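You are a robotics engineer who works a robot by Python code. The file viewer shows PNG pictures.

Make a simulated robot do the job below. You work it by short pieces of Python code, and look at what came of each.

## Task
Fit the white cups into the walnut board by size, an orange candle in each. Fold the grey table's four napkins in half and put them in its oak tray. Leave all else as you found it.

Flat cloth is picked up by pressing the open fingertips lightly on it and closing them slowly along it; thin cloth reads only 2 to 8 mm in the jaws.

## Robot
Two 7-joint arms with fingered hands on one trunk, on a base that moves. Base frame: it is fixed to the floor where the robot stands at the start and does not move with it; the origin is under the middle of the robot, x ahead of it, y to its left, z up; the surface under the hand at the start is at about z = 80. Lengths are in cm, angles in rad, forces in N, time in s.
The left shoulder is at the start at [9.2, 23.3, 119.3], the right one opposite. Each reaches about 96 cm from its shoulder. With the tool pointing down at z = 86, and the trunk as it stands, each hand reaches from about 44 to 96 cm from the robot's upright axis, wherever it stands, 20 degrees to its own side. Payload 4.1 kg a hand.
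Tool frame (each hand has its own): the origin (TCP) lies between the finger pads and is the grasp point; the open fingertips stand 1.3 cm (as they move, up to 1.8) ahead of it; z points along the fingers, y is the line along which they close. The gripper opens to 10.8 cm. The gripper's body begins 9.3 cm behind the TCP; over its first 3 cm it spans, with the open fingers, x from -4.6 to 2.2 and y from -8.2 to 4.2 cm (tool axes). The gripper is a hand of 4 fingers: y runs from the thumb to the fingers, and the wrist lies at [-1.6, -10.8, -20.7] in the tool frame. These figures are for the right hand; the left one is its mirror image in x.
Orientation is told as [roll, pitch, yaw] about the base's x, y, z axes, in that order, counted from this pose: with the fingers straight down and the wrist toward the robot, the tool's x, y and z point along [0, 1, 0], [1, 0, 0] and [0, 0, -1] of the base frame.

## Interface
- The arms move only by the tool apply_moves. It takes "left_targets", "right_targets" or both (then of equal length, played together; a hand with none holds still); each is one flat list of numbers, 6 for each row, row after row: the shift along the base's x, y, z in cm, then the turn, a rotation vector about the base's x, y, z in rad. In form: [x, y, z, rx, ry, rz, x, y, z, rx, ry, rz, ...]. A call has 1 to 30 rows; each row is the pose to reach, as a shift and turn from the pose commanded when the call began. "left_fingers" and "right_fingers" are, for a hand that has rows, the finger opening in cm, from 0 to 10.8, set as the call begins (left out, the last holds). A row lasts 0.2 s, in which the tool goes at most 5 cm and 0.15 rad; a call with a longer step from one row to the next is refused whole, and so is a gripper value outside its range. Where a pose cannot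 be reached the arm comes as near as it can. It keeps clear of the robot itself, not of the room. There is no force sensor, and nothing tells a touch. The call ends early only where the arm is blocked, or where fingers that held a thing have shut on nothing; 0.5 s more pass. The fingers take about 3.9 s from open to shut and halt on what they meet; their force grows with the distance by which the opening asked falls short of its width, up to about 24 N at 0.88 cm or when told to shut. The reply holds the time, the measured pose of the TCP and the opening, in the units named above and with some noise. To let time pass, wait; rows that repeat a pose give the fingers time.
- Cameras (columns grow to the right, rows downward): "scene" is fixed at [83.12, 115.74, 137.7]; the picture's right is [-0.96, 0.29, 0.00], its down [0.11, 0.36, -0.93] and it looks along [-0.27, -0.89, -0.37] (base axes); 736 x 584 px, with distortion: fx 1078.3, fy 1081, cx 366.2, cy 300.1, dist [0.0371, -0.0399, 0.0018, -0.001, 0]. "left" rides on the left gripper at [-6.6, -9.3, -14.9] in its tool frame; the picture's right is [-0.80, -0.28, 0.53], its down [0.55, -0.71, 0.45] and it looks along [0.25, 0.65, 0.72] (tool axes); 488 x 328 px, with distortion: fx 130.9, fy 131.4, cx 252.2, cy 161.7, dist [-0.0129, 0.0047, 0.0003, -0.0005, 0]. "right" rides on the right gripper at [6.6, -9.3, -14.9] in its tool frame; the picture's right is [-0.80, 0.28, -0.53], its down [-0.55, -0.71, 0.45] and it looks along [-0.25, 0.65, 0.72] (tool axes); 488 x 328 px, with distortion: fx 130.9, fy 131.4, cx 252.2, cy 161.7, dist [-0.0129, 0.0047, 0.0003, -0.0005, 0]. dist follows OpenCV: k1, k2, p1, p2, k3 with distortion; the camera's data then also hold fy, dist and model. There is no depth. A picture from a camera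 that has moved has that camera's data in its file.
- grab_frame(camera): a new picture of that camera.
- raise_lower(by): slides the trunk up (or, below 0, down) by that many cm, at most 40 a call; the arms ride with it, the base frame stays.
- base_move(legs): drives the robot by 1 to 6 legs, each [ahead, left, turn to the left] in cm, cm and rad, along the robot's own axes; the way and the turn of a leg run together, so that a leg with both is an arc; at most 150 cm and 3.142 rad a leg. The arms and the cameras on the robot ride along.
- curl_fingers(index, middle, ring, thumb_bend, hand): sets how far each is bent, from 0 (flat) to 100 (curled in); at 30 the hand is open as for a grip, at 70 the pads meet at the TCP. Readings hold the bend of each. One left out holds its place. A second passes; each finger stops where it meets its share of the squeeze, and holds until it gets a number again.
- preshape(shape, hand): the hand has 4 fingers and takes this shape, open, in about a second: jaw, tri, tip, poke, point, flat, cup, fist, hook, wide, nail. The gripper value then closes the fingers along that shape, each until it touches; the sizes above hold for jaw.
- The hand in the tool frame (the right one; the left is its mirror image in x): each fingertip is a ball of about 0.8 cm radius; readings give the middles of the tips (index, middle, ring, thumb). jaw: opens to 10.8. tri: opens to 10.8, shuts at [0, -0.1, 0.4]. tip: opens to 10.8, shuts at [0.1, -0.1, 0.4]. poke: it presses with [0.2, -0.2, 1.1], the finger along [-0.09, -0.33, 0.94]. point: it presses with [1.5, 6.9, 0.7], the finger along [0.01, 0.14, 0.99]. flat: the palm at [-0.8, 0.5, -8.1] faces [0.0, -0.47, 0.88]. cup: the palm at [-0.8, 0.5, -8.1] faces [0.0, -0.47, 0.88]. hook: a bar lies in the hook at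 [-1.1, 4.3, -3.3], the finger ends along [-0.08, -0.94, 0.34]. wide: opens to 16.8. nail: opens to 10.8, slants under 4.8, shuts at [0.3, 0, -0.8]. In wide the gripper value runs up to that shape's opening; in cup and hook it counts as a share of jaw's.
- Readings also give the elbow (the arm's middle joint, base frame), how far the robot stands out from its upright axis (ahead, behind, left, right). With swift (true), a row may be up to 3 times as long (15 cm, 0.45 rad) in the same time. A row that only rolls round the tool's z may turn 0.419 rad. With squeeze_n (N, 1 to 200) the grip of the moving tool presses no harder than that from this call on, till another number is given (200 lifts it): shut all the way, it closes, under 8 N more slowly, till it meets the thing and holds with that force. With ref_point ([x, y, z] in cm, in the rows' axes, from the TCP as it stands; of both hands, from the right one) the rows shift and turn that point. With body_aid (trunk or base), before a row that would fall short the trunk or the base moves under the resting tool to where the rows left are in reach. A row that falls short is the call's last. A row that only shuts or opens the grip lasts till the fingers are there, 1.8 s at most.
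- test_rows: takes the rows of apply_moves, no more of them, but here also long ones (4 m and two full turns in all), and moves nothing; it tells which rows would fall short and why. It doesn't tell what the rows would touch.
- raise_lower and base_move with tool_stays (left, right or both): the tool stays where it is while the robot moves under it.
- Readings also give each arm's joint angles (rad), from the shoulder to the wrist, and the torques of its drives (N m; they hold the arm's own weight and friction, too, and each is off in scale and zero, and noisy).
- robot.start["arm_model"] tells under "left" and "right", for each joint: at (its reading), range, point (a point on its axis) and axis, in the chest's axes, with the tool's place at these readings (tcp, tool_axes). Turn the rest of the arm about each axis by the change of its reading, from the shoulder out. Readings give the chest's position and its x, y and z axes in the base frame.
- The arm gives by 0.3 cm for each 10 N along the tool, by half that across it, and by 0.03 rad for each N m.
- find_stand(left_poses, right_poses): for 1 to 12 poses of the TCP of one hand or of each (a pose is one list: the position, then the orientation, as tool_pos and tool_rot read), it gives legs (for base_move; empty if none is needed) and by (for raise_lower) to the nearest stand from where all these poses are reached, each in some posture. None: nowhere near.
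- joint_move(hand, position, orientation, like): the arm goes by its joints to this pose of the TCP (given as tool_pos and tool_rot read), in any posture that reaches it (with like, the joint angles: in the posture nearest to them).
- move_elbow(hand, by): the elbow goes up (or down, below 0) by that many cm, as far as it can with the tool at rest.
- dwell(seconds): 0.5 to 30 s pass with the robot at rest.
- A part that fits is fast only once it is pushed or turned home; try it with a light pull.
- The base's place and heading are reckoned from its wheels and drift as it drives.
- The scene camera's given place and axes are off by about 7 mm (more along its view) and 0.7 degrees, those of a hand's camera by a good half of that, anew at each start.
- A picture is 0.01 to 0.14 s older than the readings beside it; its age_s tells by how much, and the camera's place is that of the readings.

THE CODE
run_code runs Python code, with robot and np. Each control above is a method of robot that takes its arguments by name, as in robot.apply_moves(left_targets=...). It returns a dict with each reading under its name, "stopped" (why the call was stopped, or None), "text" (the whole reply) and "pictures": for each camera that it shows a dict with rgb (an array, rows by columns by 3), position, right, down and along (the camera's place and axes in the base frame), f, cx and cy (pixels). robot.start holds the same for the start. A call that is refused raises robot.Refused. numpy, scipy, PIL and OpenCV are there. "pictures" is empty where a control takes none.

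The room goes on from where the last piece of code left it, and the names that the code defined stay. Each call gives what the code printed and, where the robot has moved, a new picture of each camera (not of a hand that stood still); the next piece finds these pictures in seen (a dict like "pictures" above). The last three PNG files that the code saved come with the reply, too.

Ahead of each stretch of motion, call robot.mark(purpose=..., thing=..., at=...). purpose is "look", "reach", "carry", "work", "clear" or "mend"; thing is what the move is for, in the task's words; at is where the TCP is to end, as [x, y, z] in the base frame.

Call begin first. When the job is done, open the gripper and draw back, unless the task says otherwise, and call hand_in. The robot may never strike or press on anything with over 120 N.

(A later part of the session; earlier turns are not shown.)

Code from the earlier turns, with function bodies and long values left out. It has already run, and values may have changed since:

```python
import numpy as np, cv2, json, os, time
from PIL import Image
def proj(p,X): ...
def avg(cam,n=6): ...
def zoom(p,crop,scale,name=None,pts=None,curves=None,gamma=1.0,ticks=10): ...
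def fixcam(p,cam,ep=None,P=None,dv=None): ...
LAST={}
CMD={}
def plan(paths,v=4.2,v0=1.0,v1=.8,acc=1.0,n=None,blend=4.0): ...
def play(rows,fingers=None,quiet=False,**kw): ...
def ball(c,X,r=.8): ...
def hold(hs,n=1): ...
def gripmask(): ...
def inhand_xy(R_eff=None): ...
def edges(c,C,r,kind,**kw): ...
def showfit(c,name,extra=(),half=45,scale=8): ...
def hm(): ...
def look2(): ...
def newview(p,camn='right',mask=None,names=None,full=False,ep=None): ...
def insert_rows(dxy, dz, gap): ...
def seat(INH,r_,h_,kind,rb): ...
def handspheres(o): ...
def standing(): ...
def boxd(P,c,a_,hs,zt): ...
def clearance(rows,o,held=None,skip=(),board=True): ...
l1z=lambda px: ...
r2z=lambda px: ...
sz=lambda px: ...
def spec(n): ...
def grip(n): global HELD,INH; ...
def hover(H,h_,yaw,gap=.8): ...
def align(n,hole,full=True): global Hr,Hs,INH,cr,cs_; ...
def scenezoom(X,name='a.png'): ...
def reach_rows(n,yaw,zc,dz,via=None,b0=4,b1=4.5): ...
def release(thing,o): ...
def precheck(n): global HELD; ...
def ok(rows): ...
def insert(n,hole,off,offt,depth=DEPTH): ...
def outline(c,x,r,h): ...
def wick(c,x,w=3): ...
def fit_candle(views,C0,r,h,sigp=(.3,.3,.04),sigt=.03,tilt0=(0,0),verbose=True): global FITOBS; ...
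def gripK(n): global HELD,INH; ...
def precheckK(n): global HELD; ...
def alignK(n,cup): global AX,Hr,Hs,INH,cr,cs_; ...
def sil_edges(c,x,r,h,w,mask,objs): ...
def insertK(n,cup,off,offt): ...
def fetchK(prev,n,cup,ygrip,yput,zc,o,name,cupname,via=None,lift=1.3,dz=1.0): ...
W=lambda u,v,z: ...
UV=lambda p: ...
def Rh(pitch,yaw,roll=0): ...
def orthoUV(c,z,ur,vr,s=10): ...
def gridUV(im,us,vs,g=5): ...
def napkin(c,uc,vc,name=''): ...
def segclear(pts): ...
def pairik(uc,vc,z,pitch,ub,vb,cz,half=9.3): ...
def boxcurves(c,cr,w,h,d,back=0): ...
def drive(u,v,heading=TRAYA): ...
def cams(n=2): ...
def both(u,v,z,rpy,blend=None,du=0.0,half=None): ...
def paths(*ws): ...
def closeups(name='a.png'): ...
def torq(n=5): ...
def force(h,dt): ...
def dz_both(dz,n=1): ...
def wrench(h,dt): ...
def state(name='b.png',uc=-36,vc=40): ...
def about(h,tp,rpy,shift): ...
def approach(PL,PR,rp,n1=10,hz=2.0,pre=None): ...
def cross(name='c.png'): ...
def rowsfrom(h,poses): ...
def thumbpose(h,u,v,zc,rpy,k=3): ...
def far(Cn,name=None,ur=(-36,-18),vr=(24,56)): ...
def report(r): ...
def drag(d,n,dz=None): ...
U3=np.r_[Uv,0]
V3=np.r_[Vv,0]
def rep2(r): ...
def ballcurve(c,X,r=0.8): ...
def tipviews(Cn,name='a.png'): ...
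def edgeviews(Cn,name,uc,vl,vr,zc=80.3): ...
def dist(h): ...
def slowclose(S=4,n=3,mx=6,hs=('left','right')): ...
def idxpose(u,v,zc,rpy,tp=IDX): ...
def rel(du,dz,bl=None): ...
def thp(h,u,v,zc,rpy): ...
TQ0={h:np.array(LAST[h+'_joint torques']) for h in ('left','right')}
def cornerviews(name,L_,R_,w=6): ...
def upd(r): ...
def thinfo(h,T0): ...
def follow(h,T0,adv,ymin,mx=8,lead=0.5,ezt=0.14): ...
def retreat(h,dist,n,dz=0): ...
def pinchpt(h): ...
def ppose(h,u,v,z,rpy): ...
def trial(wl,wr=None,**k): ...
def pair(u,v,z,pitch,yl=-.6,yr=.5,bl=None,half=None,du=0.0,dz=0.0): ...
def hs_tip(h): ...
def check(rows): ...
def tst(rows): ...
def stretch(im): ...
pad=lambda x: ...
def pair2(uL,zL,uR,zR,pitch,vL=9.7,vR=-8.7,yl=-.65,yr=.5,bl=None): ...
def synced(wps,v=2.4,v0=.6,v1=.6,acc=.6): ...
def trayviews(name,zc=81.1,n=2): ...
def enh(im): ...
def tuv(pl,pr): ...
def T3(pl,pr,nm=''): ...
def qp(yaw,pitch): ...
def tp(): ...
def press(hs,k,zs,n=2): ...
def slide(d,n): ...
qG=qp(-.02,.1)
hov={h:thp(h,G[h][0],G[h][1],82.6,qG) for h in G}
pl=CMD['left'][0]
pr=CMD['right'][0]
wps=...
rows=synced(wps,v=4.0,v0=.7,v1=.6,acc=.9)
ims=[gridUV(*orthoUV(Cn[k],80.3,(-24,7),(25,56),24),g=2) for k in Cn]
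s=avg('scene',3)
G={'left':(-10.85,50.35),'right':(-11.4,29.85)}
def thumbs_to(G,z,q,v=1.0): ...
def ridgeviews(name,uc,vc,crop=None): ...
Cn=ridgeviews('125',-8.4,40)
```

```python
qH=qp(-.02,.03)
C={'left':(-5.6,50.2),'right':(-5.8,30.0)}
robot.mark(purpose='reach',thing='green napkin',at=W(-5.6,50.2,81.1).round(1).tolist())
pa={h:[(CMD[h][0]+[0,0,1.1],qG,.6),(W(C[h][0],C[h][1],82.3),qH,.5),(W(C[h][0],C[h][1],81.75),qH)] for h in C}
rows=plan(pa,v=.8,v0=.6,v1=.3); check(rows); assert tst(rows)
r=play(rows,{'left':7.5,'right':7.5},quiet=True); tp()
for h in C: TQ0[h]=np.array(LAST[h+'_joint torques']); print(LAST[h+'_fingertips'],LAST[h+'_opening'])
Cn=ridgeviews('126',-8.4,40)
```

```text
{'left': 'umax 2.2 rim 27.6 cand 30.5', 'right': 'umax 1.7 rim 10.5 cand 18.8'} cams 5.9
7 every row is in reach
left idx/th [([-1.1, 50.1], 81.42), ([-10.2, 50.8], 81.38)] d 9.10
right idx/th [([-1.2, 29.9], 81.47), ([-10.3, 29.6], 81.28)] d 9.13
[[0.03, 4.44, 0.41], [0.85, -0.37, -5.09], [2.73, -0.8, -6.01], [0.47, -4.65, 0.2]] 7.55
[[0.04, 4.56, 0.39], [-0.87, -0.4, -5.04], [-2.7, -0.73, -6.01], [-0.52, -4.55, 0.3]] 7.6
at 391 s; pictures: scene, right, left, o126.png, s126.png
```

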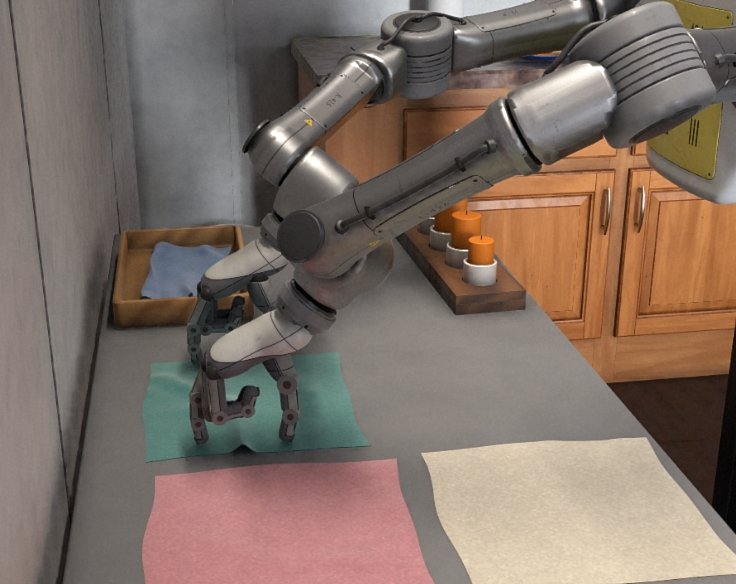

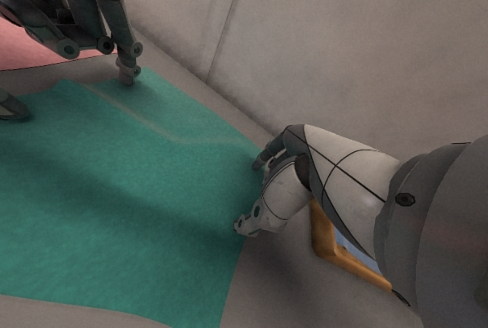

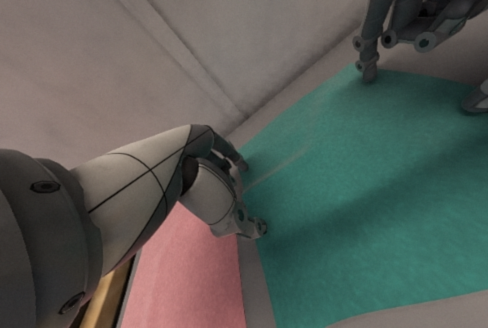

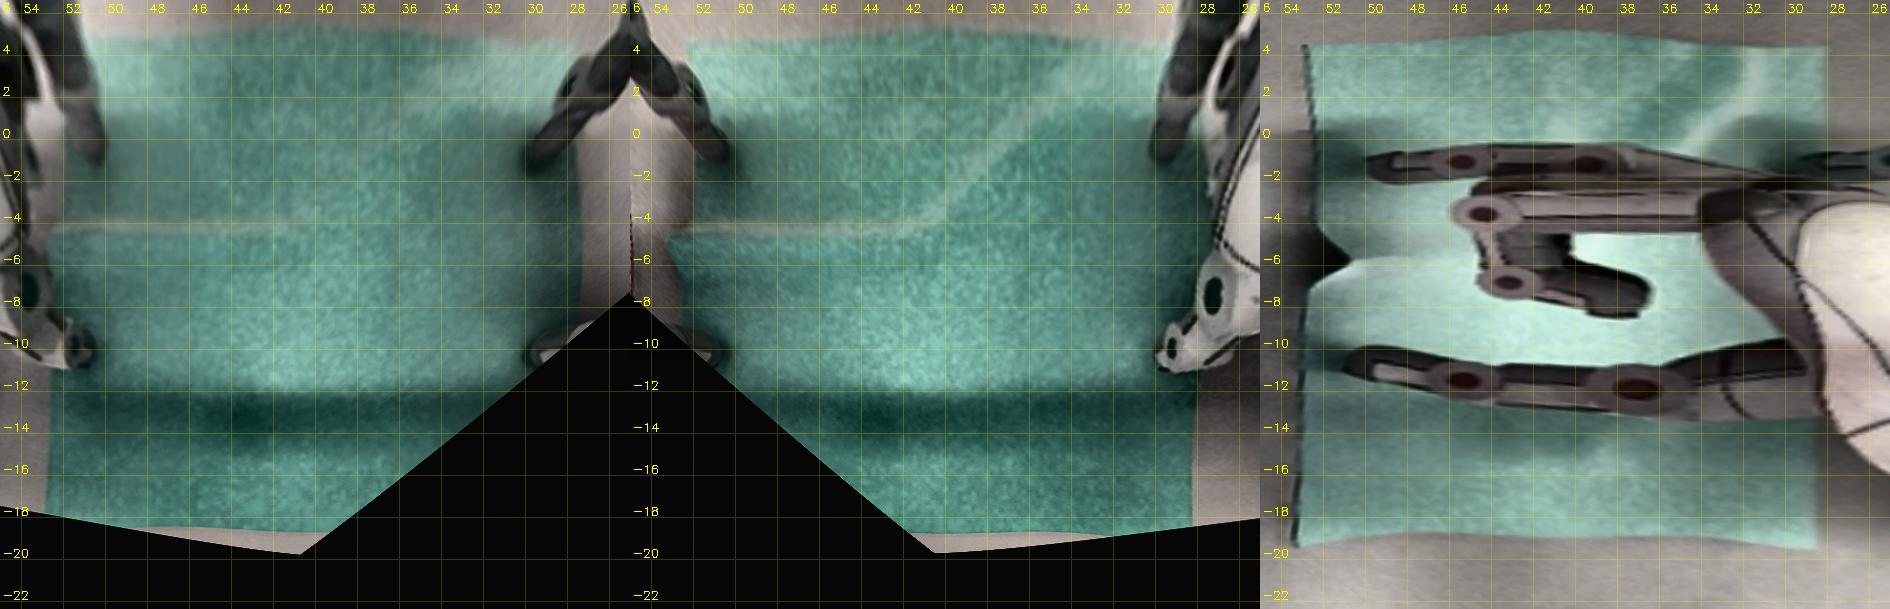

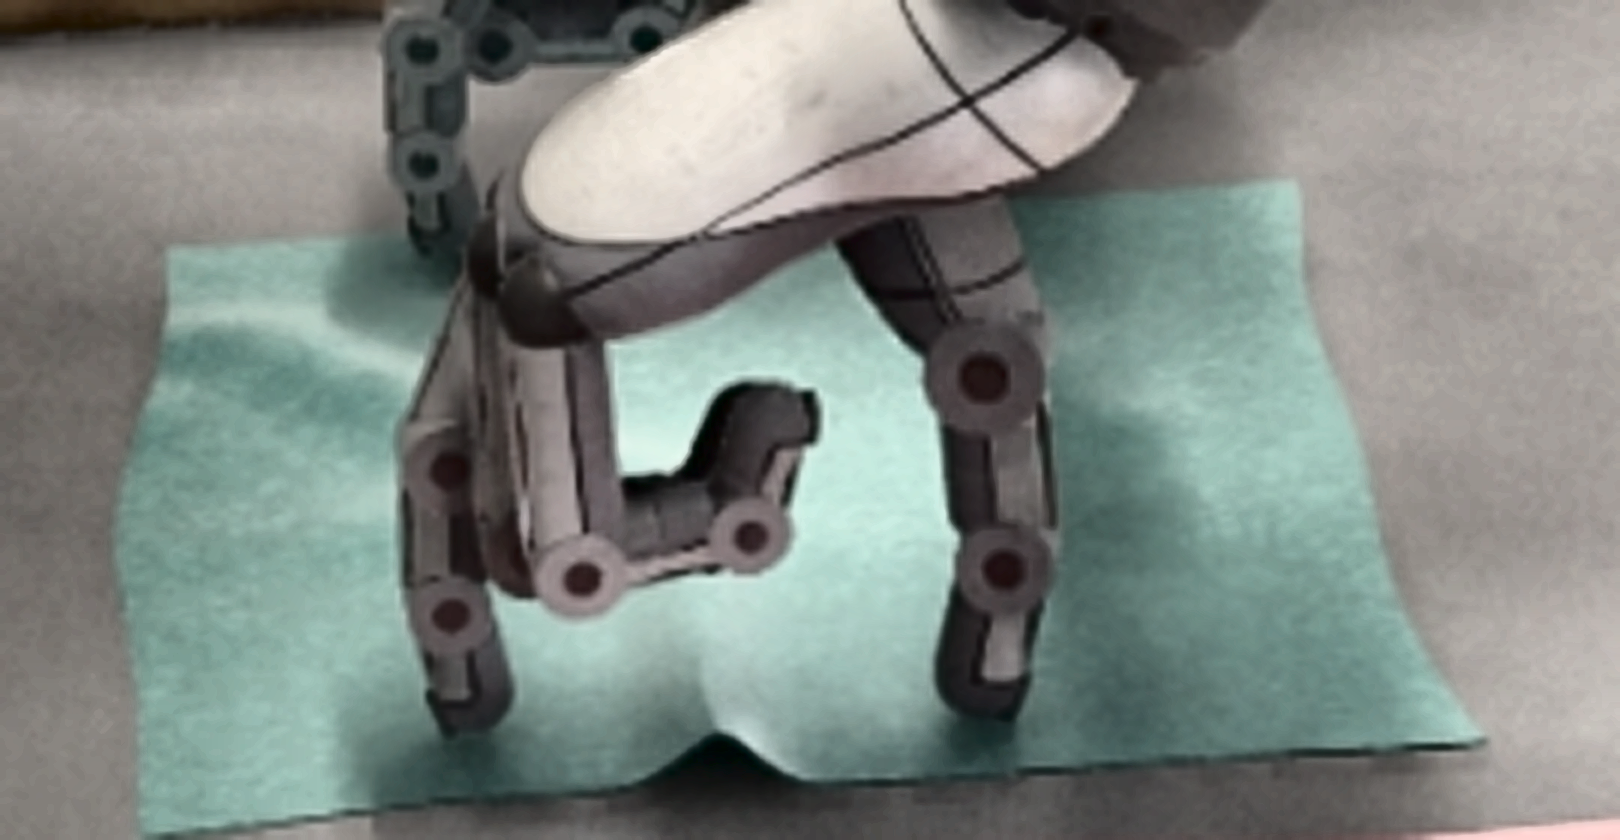

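```python
def zto(hs,z,n=2):
    return {h:np.linspace(1/n,1,n)[:,None]*np.r_[0,0,(z[h] if isinstance(z,dict) else z)-CMD[h][0][2],0,0,0] for h in hs}
def forces(hs=('left','right')):
    for h in hs: print('  ',h,'ez %.2f'%(LAST[h+'_tool_pos'][2]-CMD[h][0][2]),'open',LAST[h+'_opening'],'F',wrench(h,np.array(LAST[h+'_joint torques'])-TQ0[h])[:3].round(1))
HS=['left','right']
r=play(zto(HS,81.0),quiet=True); tp(); forces()
robot.mark(purpose='work',thing='green napkin',at=CMD['left'][0].round(1).tolist())
r=play(hold(HS,3),{'left':4.8,'right':4.8},quiet=True,squeeze_n=6.5); tp(); forces()
Cn=ridgeviews('127',-8.4,40)
```

```text
err left [-0.    0.04  0.4 ] [ 0.003  0.004 -0.002]
   err right [-0.   -0.01  0.37] [0.003 0.004 0.002]
left idx/th [([-1.2, 50.2], 81.11), ([-10.2, 50.8], 81.08)] d 9.10
right idx/th [([-1.2, 29.9], 81.1), ([-10.3, 29.6], 80.94)] d 9.07
   left ez 0.40 open 7.53 F [0.8 0.3 9.1]
   right ez 0.37 open 7.55 F [-3.  -2.3  9.8]
   err left [-0.13 -0.01  0.46] [ 0.003  0.009 -0.   ]
   err right [-0.19  0.08  0.37] [0.004 0.009 0.003]
left idx/th [([-3.1, 50.1], 81.08), ([-9.4, 50.5], 81.04)] d 6.25
right idx/th [([-2.8, 30.1], 81.05), ([-9.6, 29.7], 80.98)] d 6.73
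   left ez 0.46 open 4.54 F [-2.3 -0.4  9.3]
   right ez 0.37 open 5.04 F [-4.7 -1.2  9.9]
at 395 s; pictures: scene, right, left, o127.png, s127.png
```

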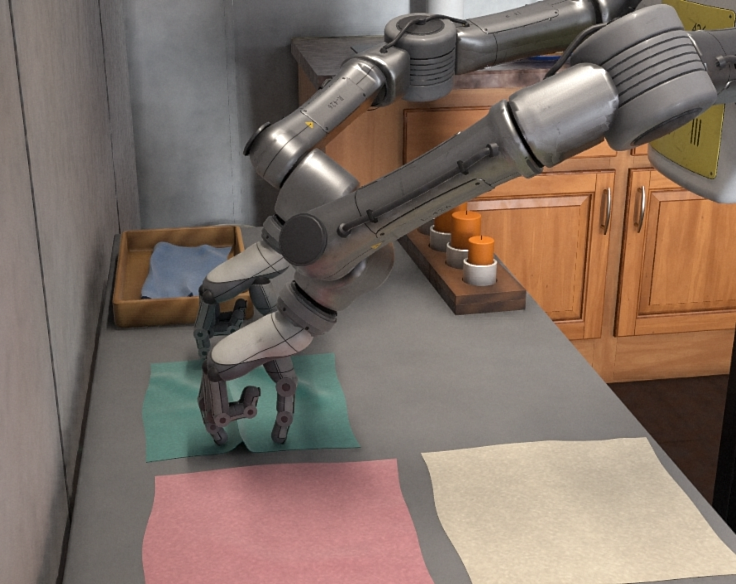

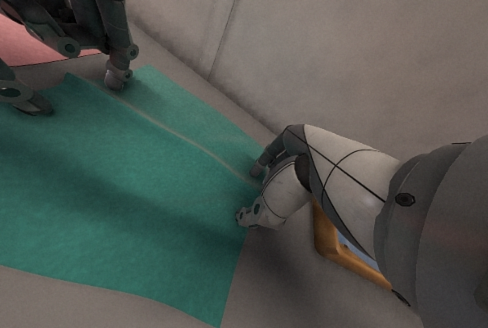

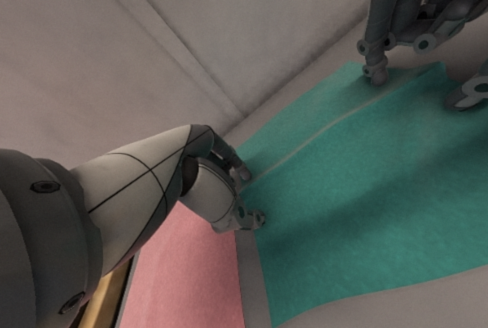

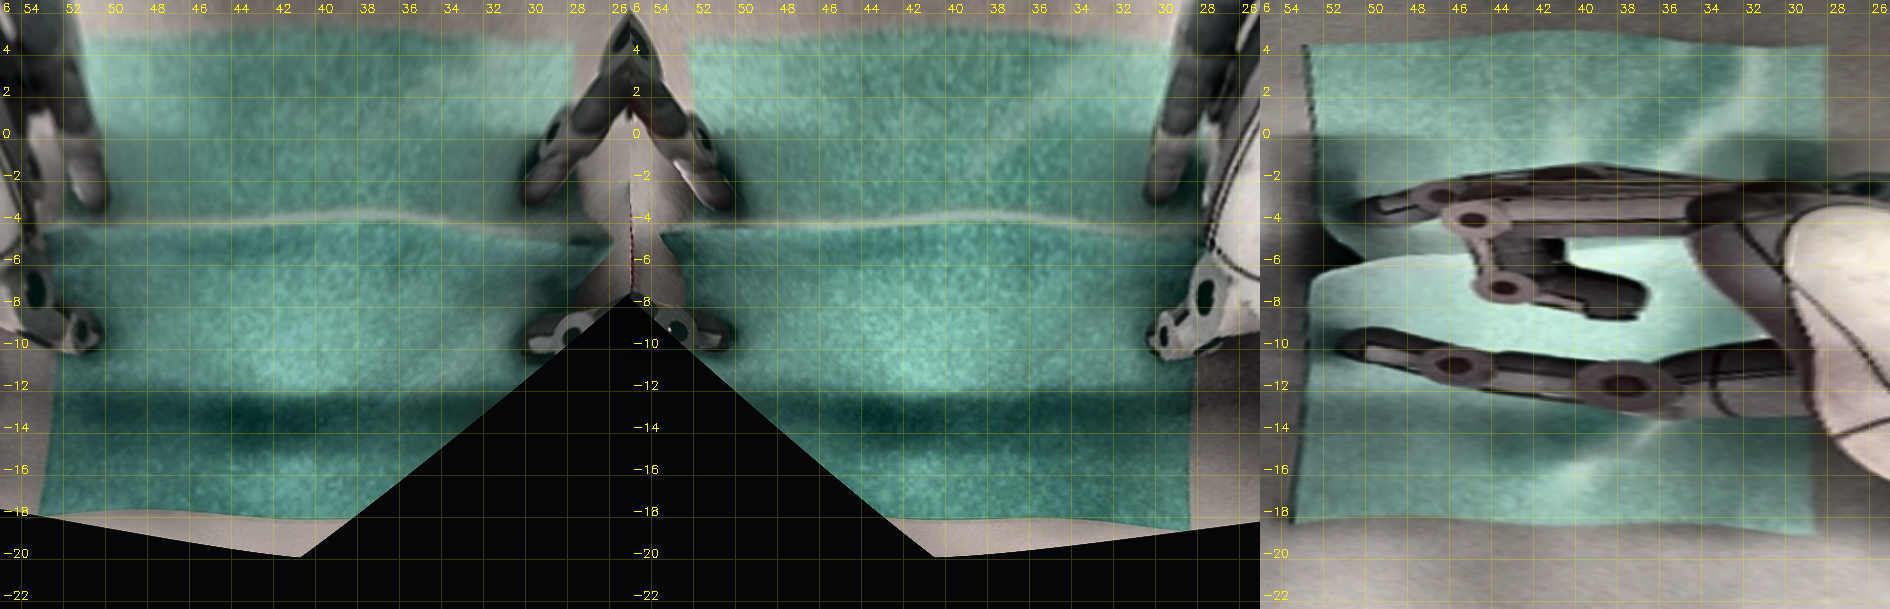

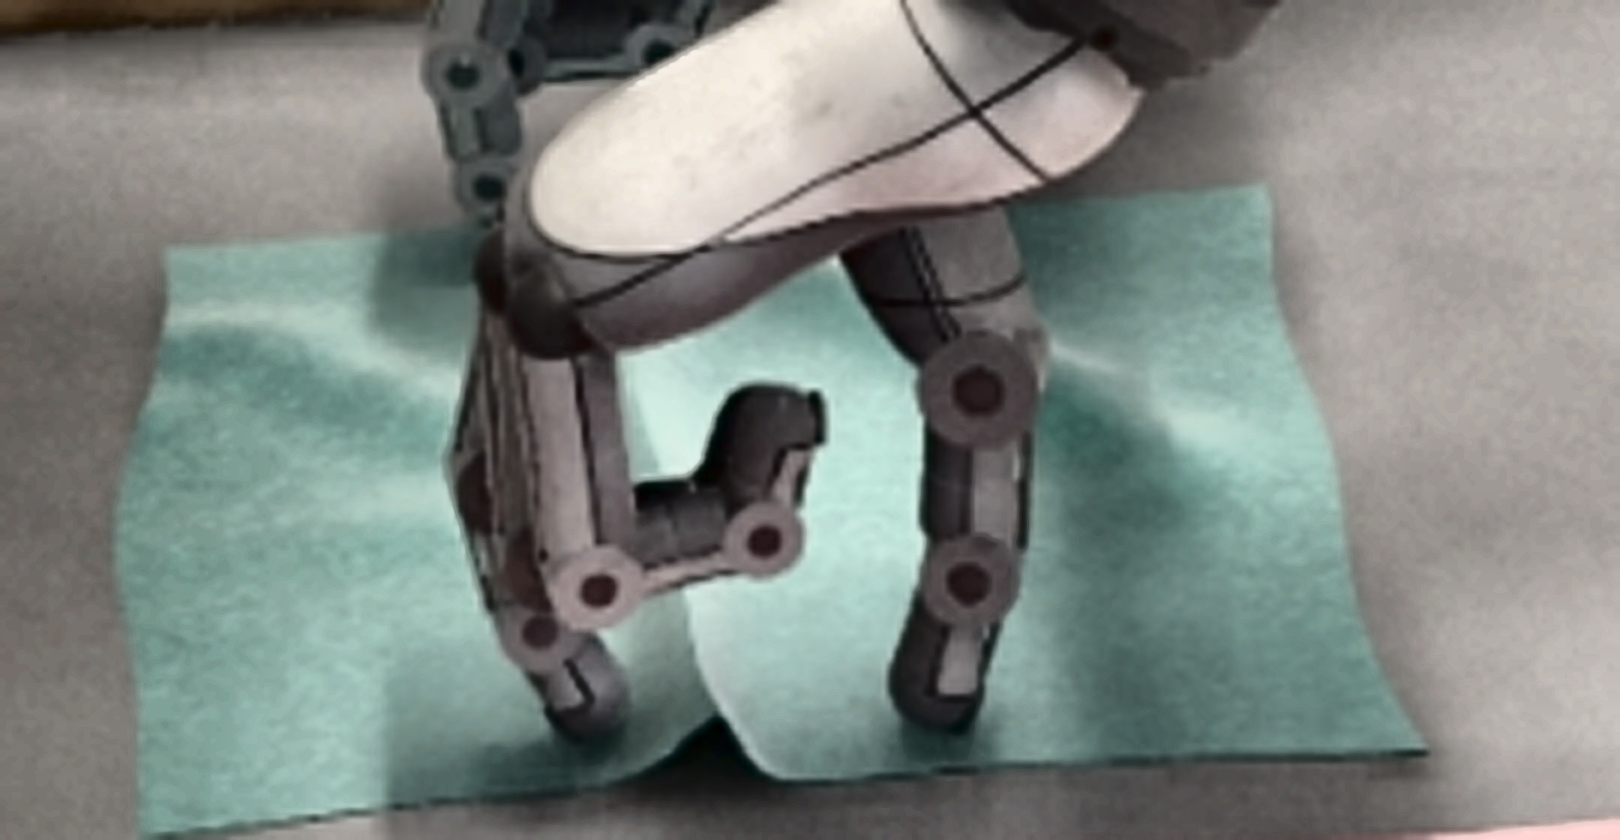

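```python
robot.mark(purpose='reach',thing='green napkin',at=(CMD['left'][0]+[0,0,.28]).round(1).tolist())
rows=zto(HS,81.28,6)
for h in HS: rows[h][:,2]=np.minimum(np.arange(1,7)/3,1)*rows[h][-1,2]
r=play(rows,{'left':0,'right':0},quiet=True,squeeze_n=6.5); tp(); forces()
for i in range(5):
    if max(dist('left'),dist('right'))<1.95: break
    r=play(hold(HS,2),quiet=True); tp()
Cn=ridgeviews('128',-8.4,40); tipviews(cams(2),'a128.png')
```

```text
STOPPED time_s: 399.1
left_tool_pos: [66.41, 11.79, 81.5]
left_tool_rot: [0.0, -0.03, -0.138]
left_opening: 0.0
left_shape: tip
left_bend: [69.0, 93.0, 95.0, 70.0]
left_fingertips: [[-0.25, 0.45, 0.54], [1.03, -0.46, -5.19], [2.72, -0.72, -6.04], [-0.15, -0.74, 0.41]]
left_joint angles: [1.466, 1.045, -1.92, 1.243, -1.731, 0.428, -2.384]
left_joint torques: [25.36, 6.73, 9.27, -3.44, 0.39, -0.56, 0.0]
left_elbow: [32.0, 29.6, 121.2]
right_tool_pos: [63.86, -8.35, 81.35]
right_tool_rot: [0.002, -0.03, -0.134]
right_opening: 0.18
right_shape: tip
right_bend: [73.0, 100.0, 100.0, 61.0]
right_fingertips: 
left idx/th [([-5.1, 50.0], 80.97), ([-6.3, 50.1], 81.07)] d 1.20
right idx/th [([-6.5, 30.4], 81.32), ([-7.7, 29.8], 81.1)] d 1.31
   left ez 0.00 open 0.0 F [-0.6 -1.   4.5]
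   right ez 0.00 open 0.18 F [-2.6 -2.2  2.6]
at 399 s; pictures: scene, right, left, o128.png, s128.png, a128.png
```

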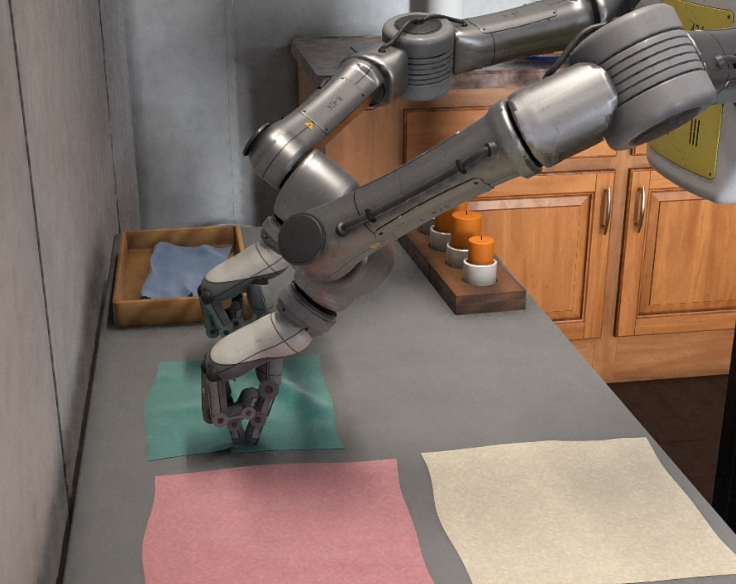

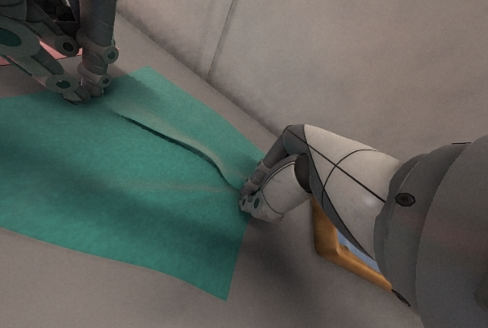

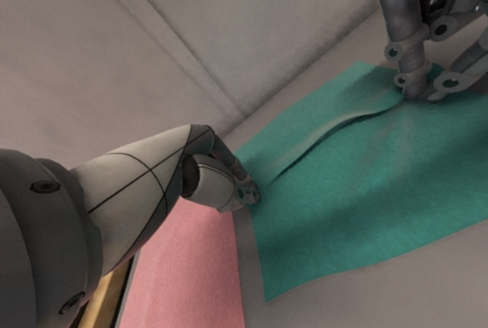

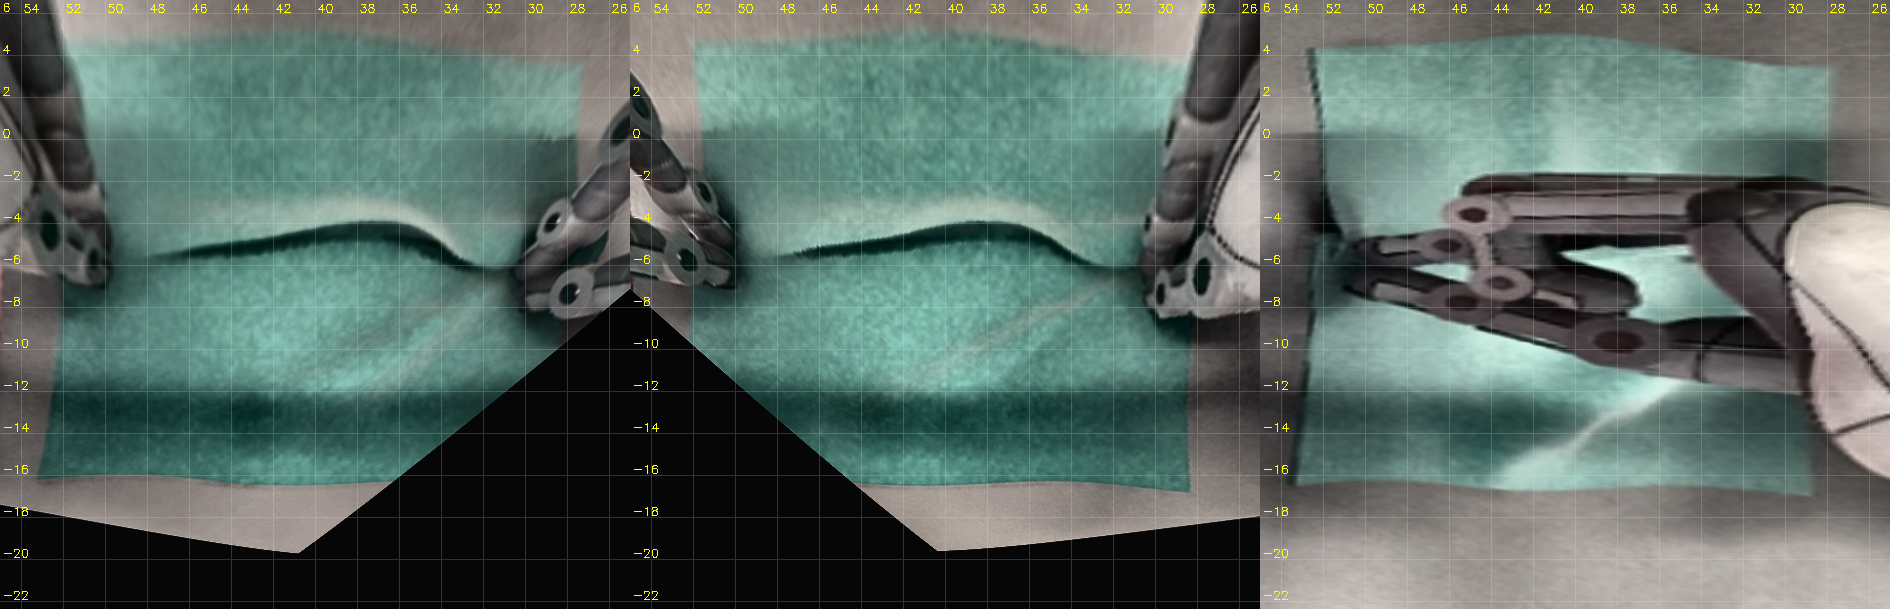

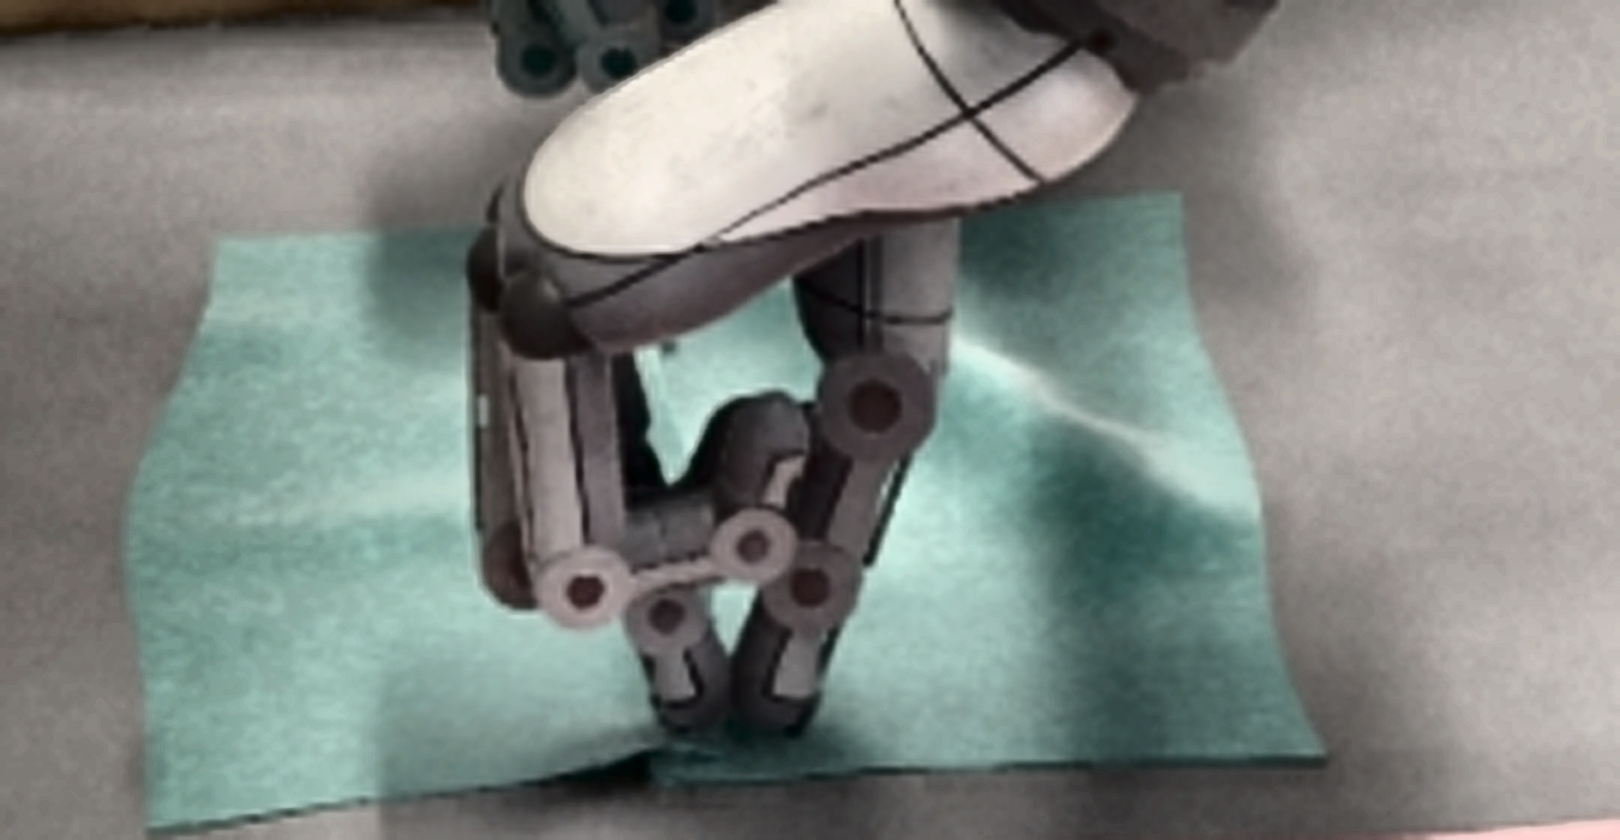

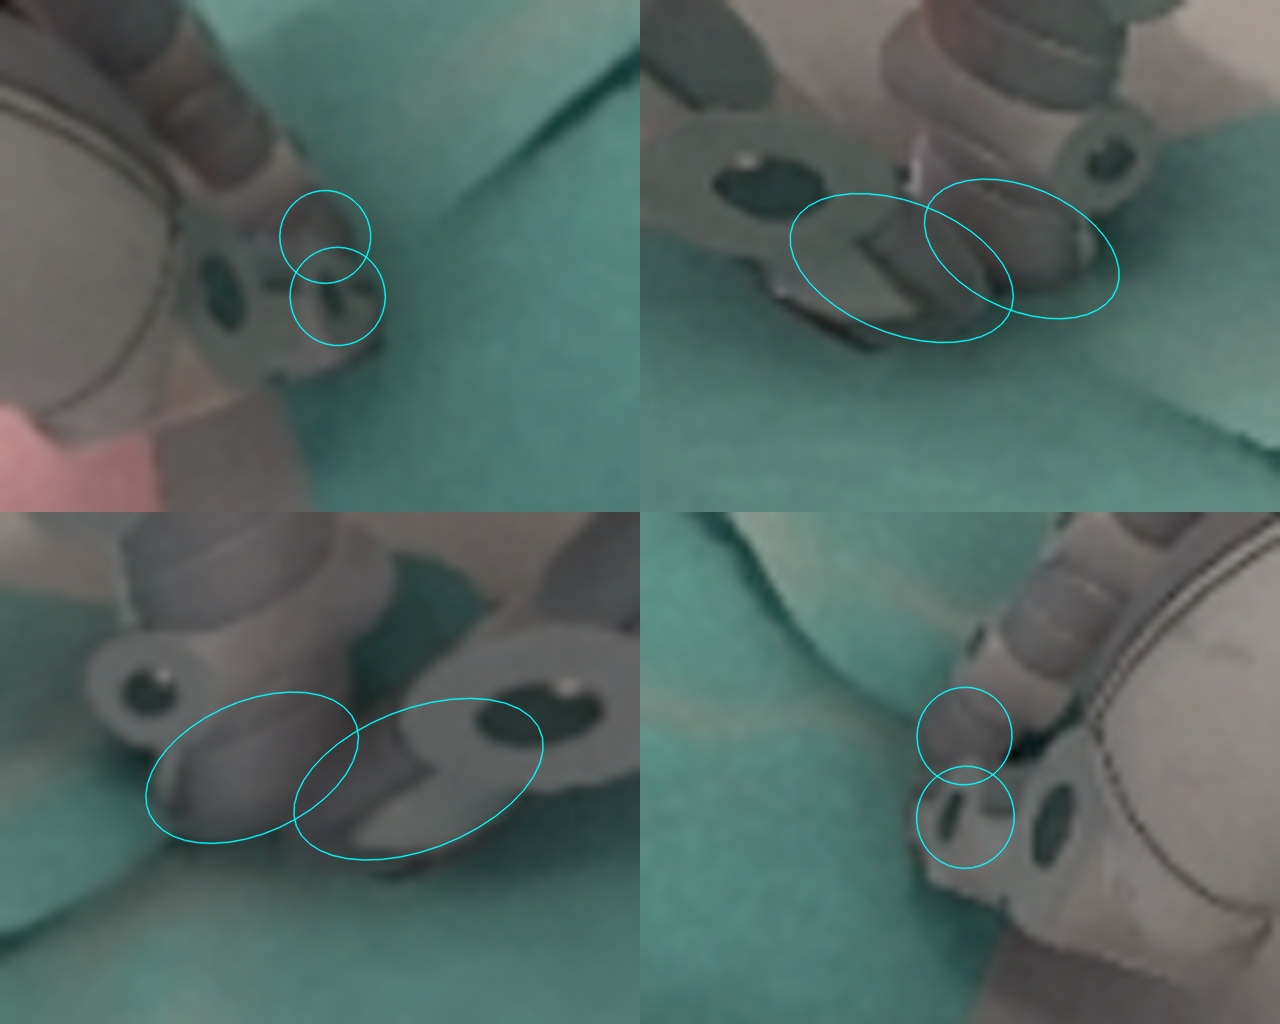

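```python
print(r['stopped'])
robot.mark(purpose='mend',thing='green napkin',at=(CMD['right'][0]+[0,0,3]).round(1).tolist())
rows=plan({'left':[(CMD['left'][0]+[0,0,1.8]-U3*.6,qH)],'right':[(CMD['right'][0]+[0,0,3.2]+U3*1.2,qH)]},v=.8,v0=.4,v1=.4)
r=play(rows,{'left':4.2},quiet=True,squeeze_n=10); tp()
Cn=ridgeviews('129',-8.4,40)
```

```text
stopped in row 6 (left hand): the held thing left the tool; the commanded pose is now the measured one
STOPPED time_s: 400.9
left_tool_pos: [65.8, 11.85, 83.08]
left_tool_rot: [0.0, -0.03, -0.138]
left_opening: 4.25
left_shape: tip
left_bend: [54.0, 93.0, 95.0, 55.0]
left_fingertips: [[0.01, 2.91, 0.44], [0.98, -0.46, -4.99], [2.72, -0.72, -6.04], [0.25, -2.92, 0.33]]
left_joint angles: [1.497, 1.079, -1.92, 1.295, -1.751, 0.452, -2.358]
left_joint torques: [27.03, 6.59, 11.08, -3.47, 0.45, -0.96, 0.08]
left_elbow: [31.4, 30.3, 122.5]
right_tool_pos: [65.05, -8.5, 84.51]
right_tool_rot: [0.002, -0.03, -0.134]
right_opening: 0.0
right_shape: tip
right_bend: [70.0, 94.0, 96.0, 70.0]
right_fingertips: [[0
left idx/th [([-3.2, 50.2], 82.73), ([-9.1, 50.5], 82.66)] d 5.84
right idx/th [([-4.2, 30.1], 84.09), ([-5.3, 30.0], 84.12)] d 1.14
at 401 s; pictures: scene, right, left, o129.png, s129.png
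```

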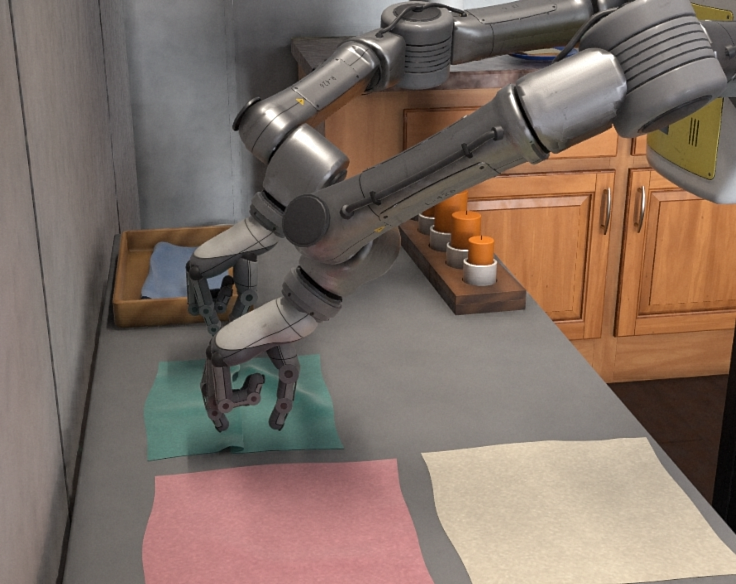

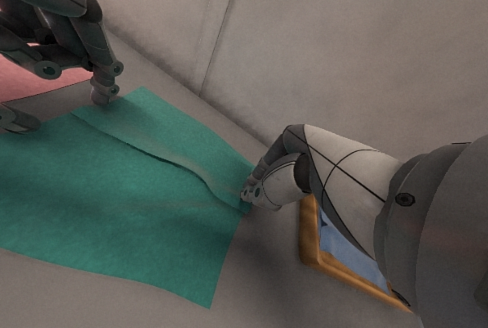

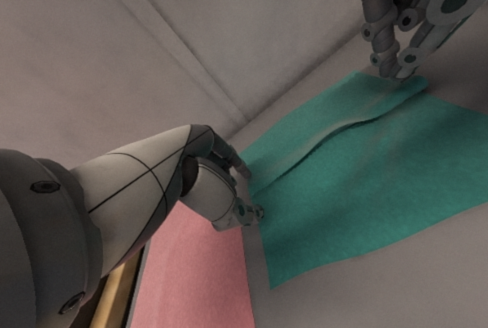

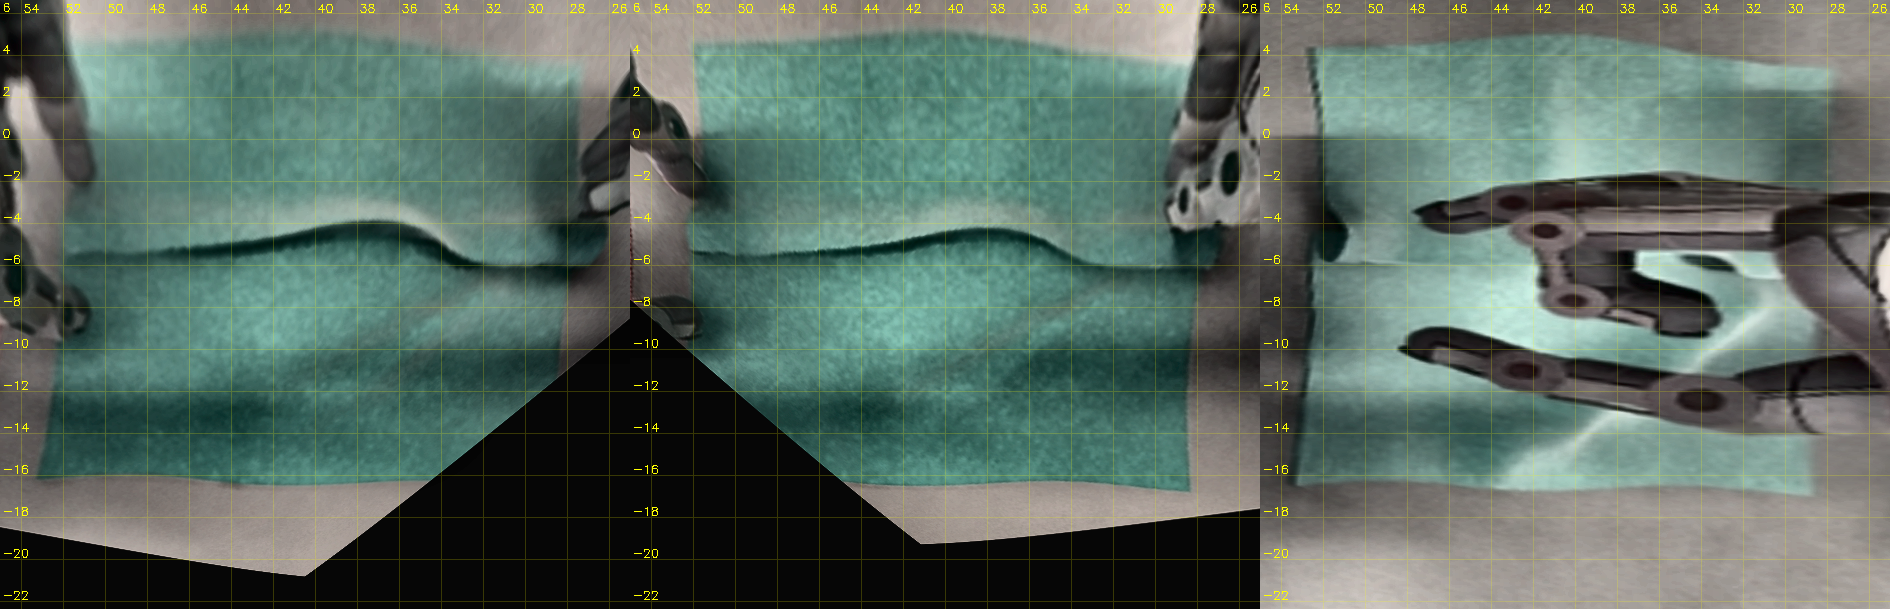

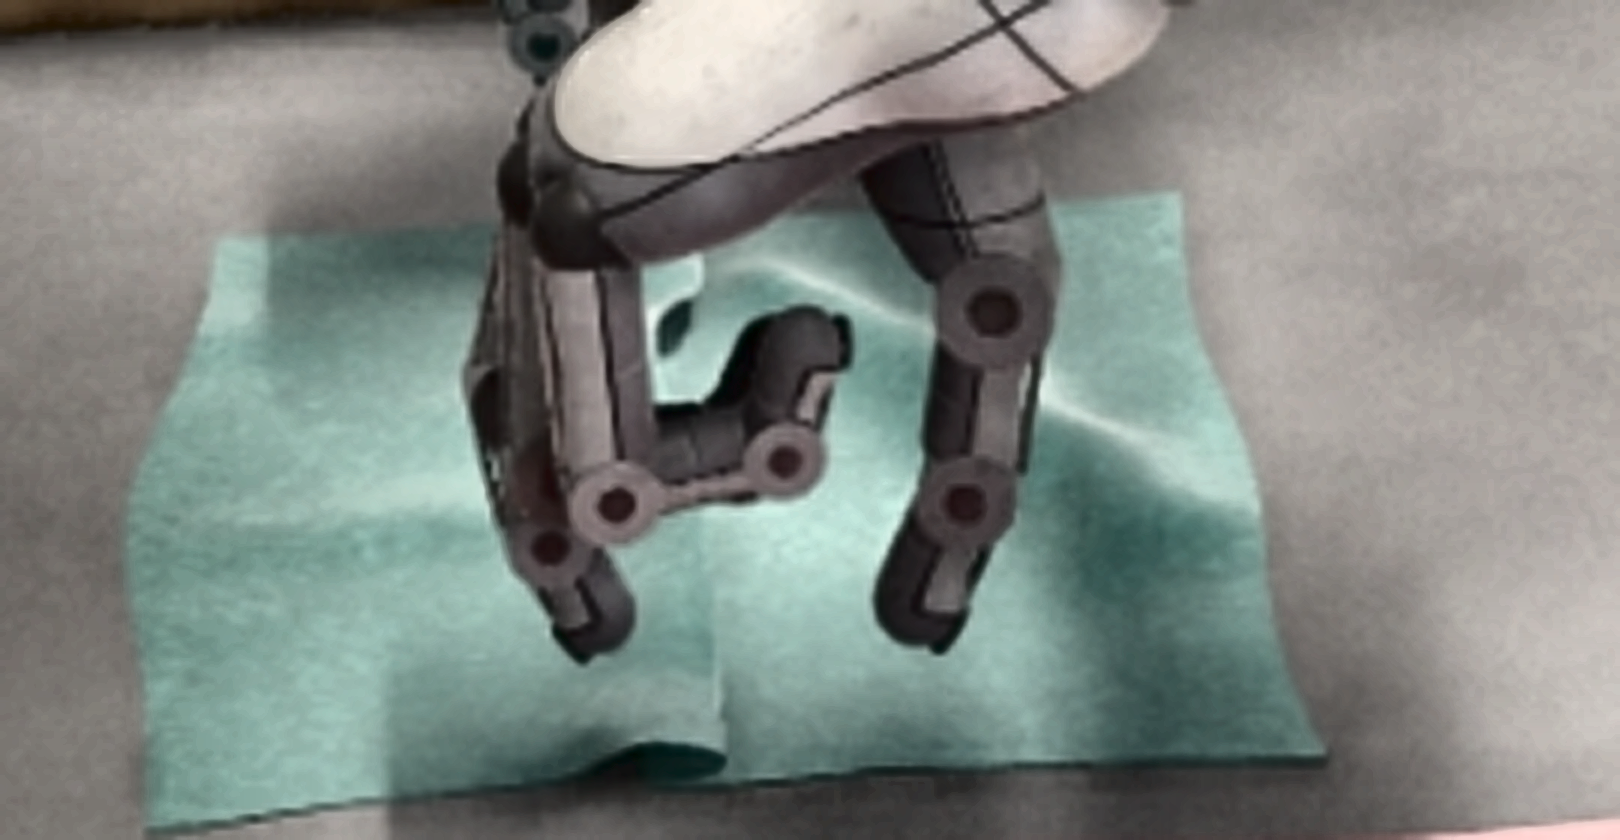

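```python
C={'left':(-3.85,50.2),'right':(-4.15,30.0)}
qH=qp(-.02,.06)
robot.mark(purpose='mend',thing='green napkin',at=W(-3.85,50.2,81.45).round(1).tolist())
rows=plan({h:[(W(C[h][0],C[h][1],83.2),qH)] for h in C},v=.4,v0=.3,v1=.3,n=5)
r=play(rows,{'left':5.2,'right':5.2},quiet=True,squeeze_n=200); tp()
for h in C: TQ0[h]=np.array(LAST[h+'_joint torques'])
rows=plan({h:[(W(C[h][0],C[h][1],81.55),qH)] for h in C},v=.7,v0=.5,v1=.3)
r=play(rows,quiet=True); tp(); forces()
Cn=ridgeviews('130',-8.4,40); tipviews(cams(3),'a130.png')
```

```text
left idx/th [([-0.5, 50.2], 83.01), ([-7.3, 50.6], 82.8)] d 6.81
right idx/th [([-0.8, 29.8], 82.98), ([-7.6, 29.7], 82.69)] d 6.80
left idx/th [([-0.5, 50.2], 81.37), ([-7.3, 50.6], 81.16)] d 6.81
right idx/th [([-0.7, 29.9], 81.35), ([-7.5, 29.8], 81.06)] d 6.80
   left ez 0.06 open 5.06 F [-2.5 -0.2  1. ]
   right ez 0.00 open 5.03 F [2.3 1.9 0.2]
at 404 s; pictures: scene, right, left, o130.png, s130.png, a130.png
```

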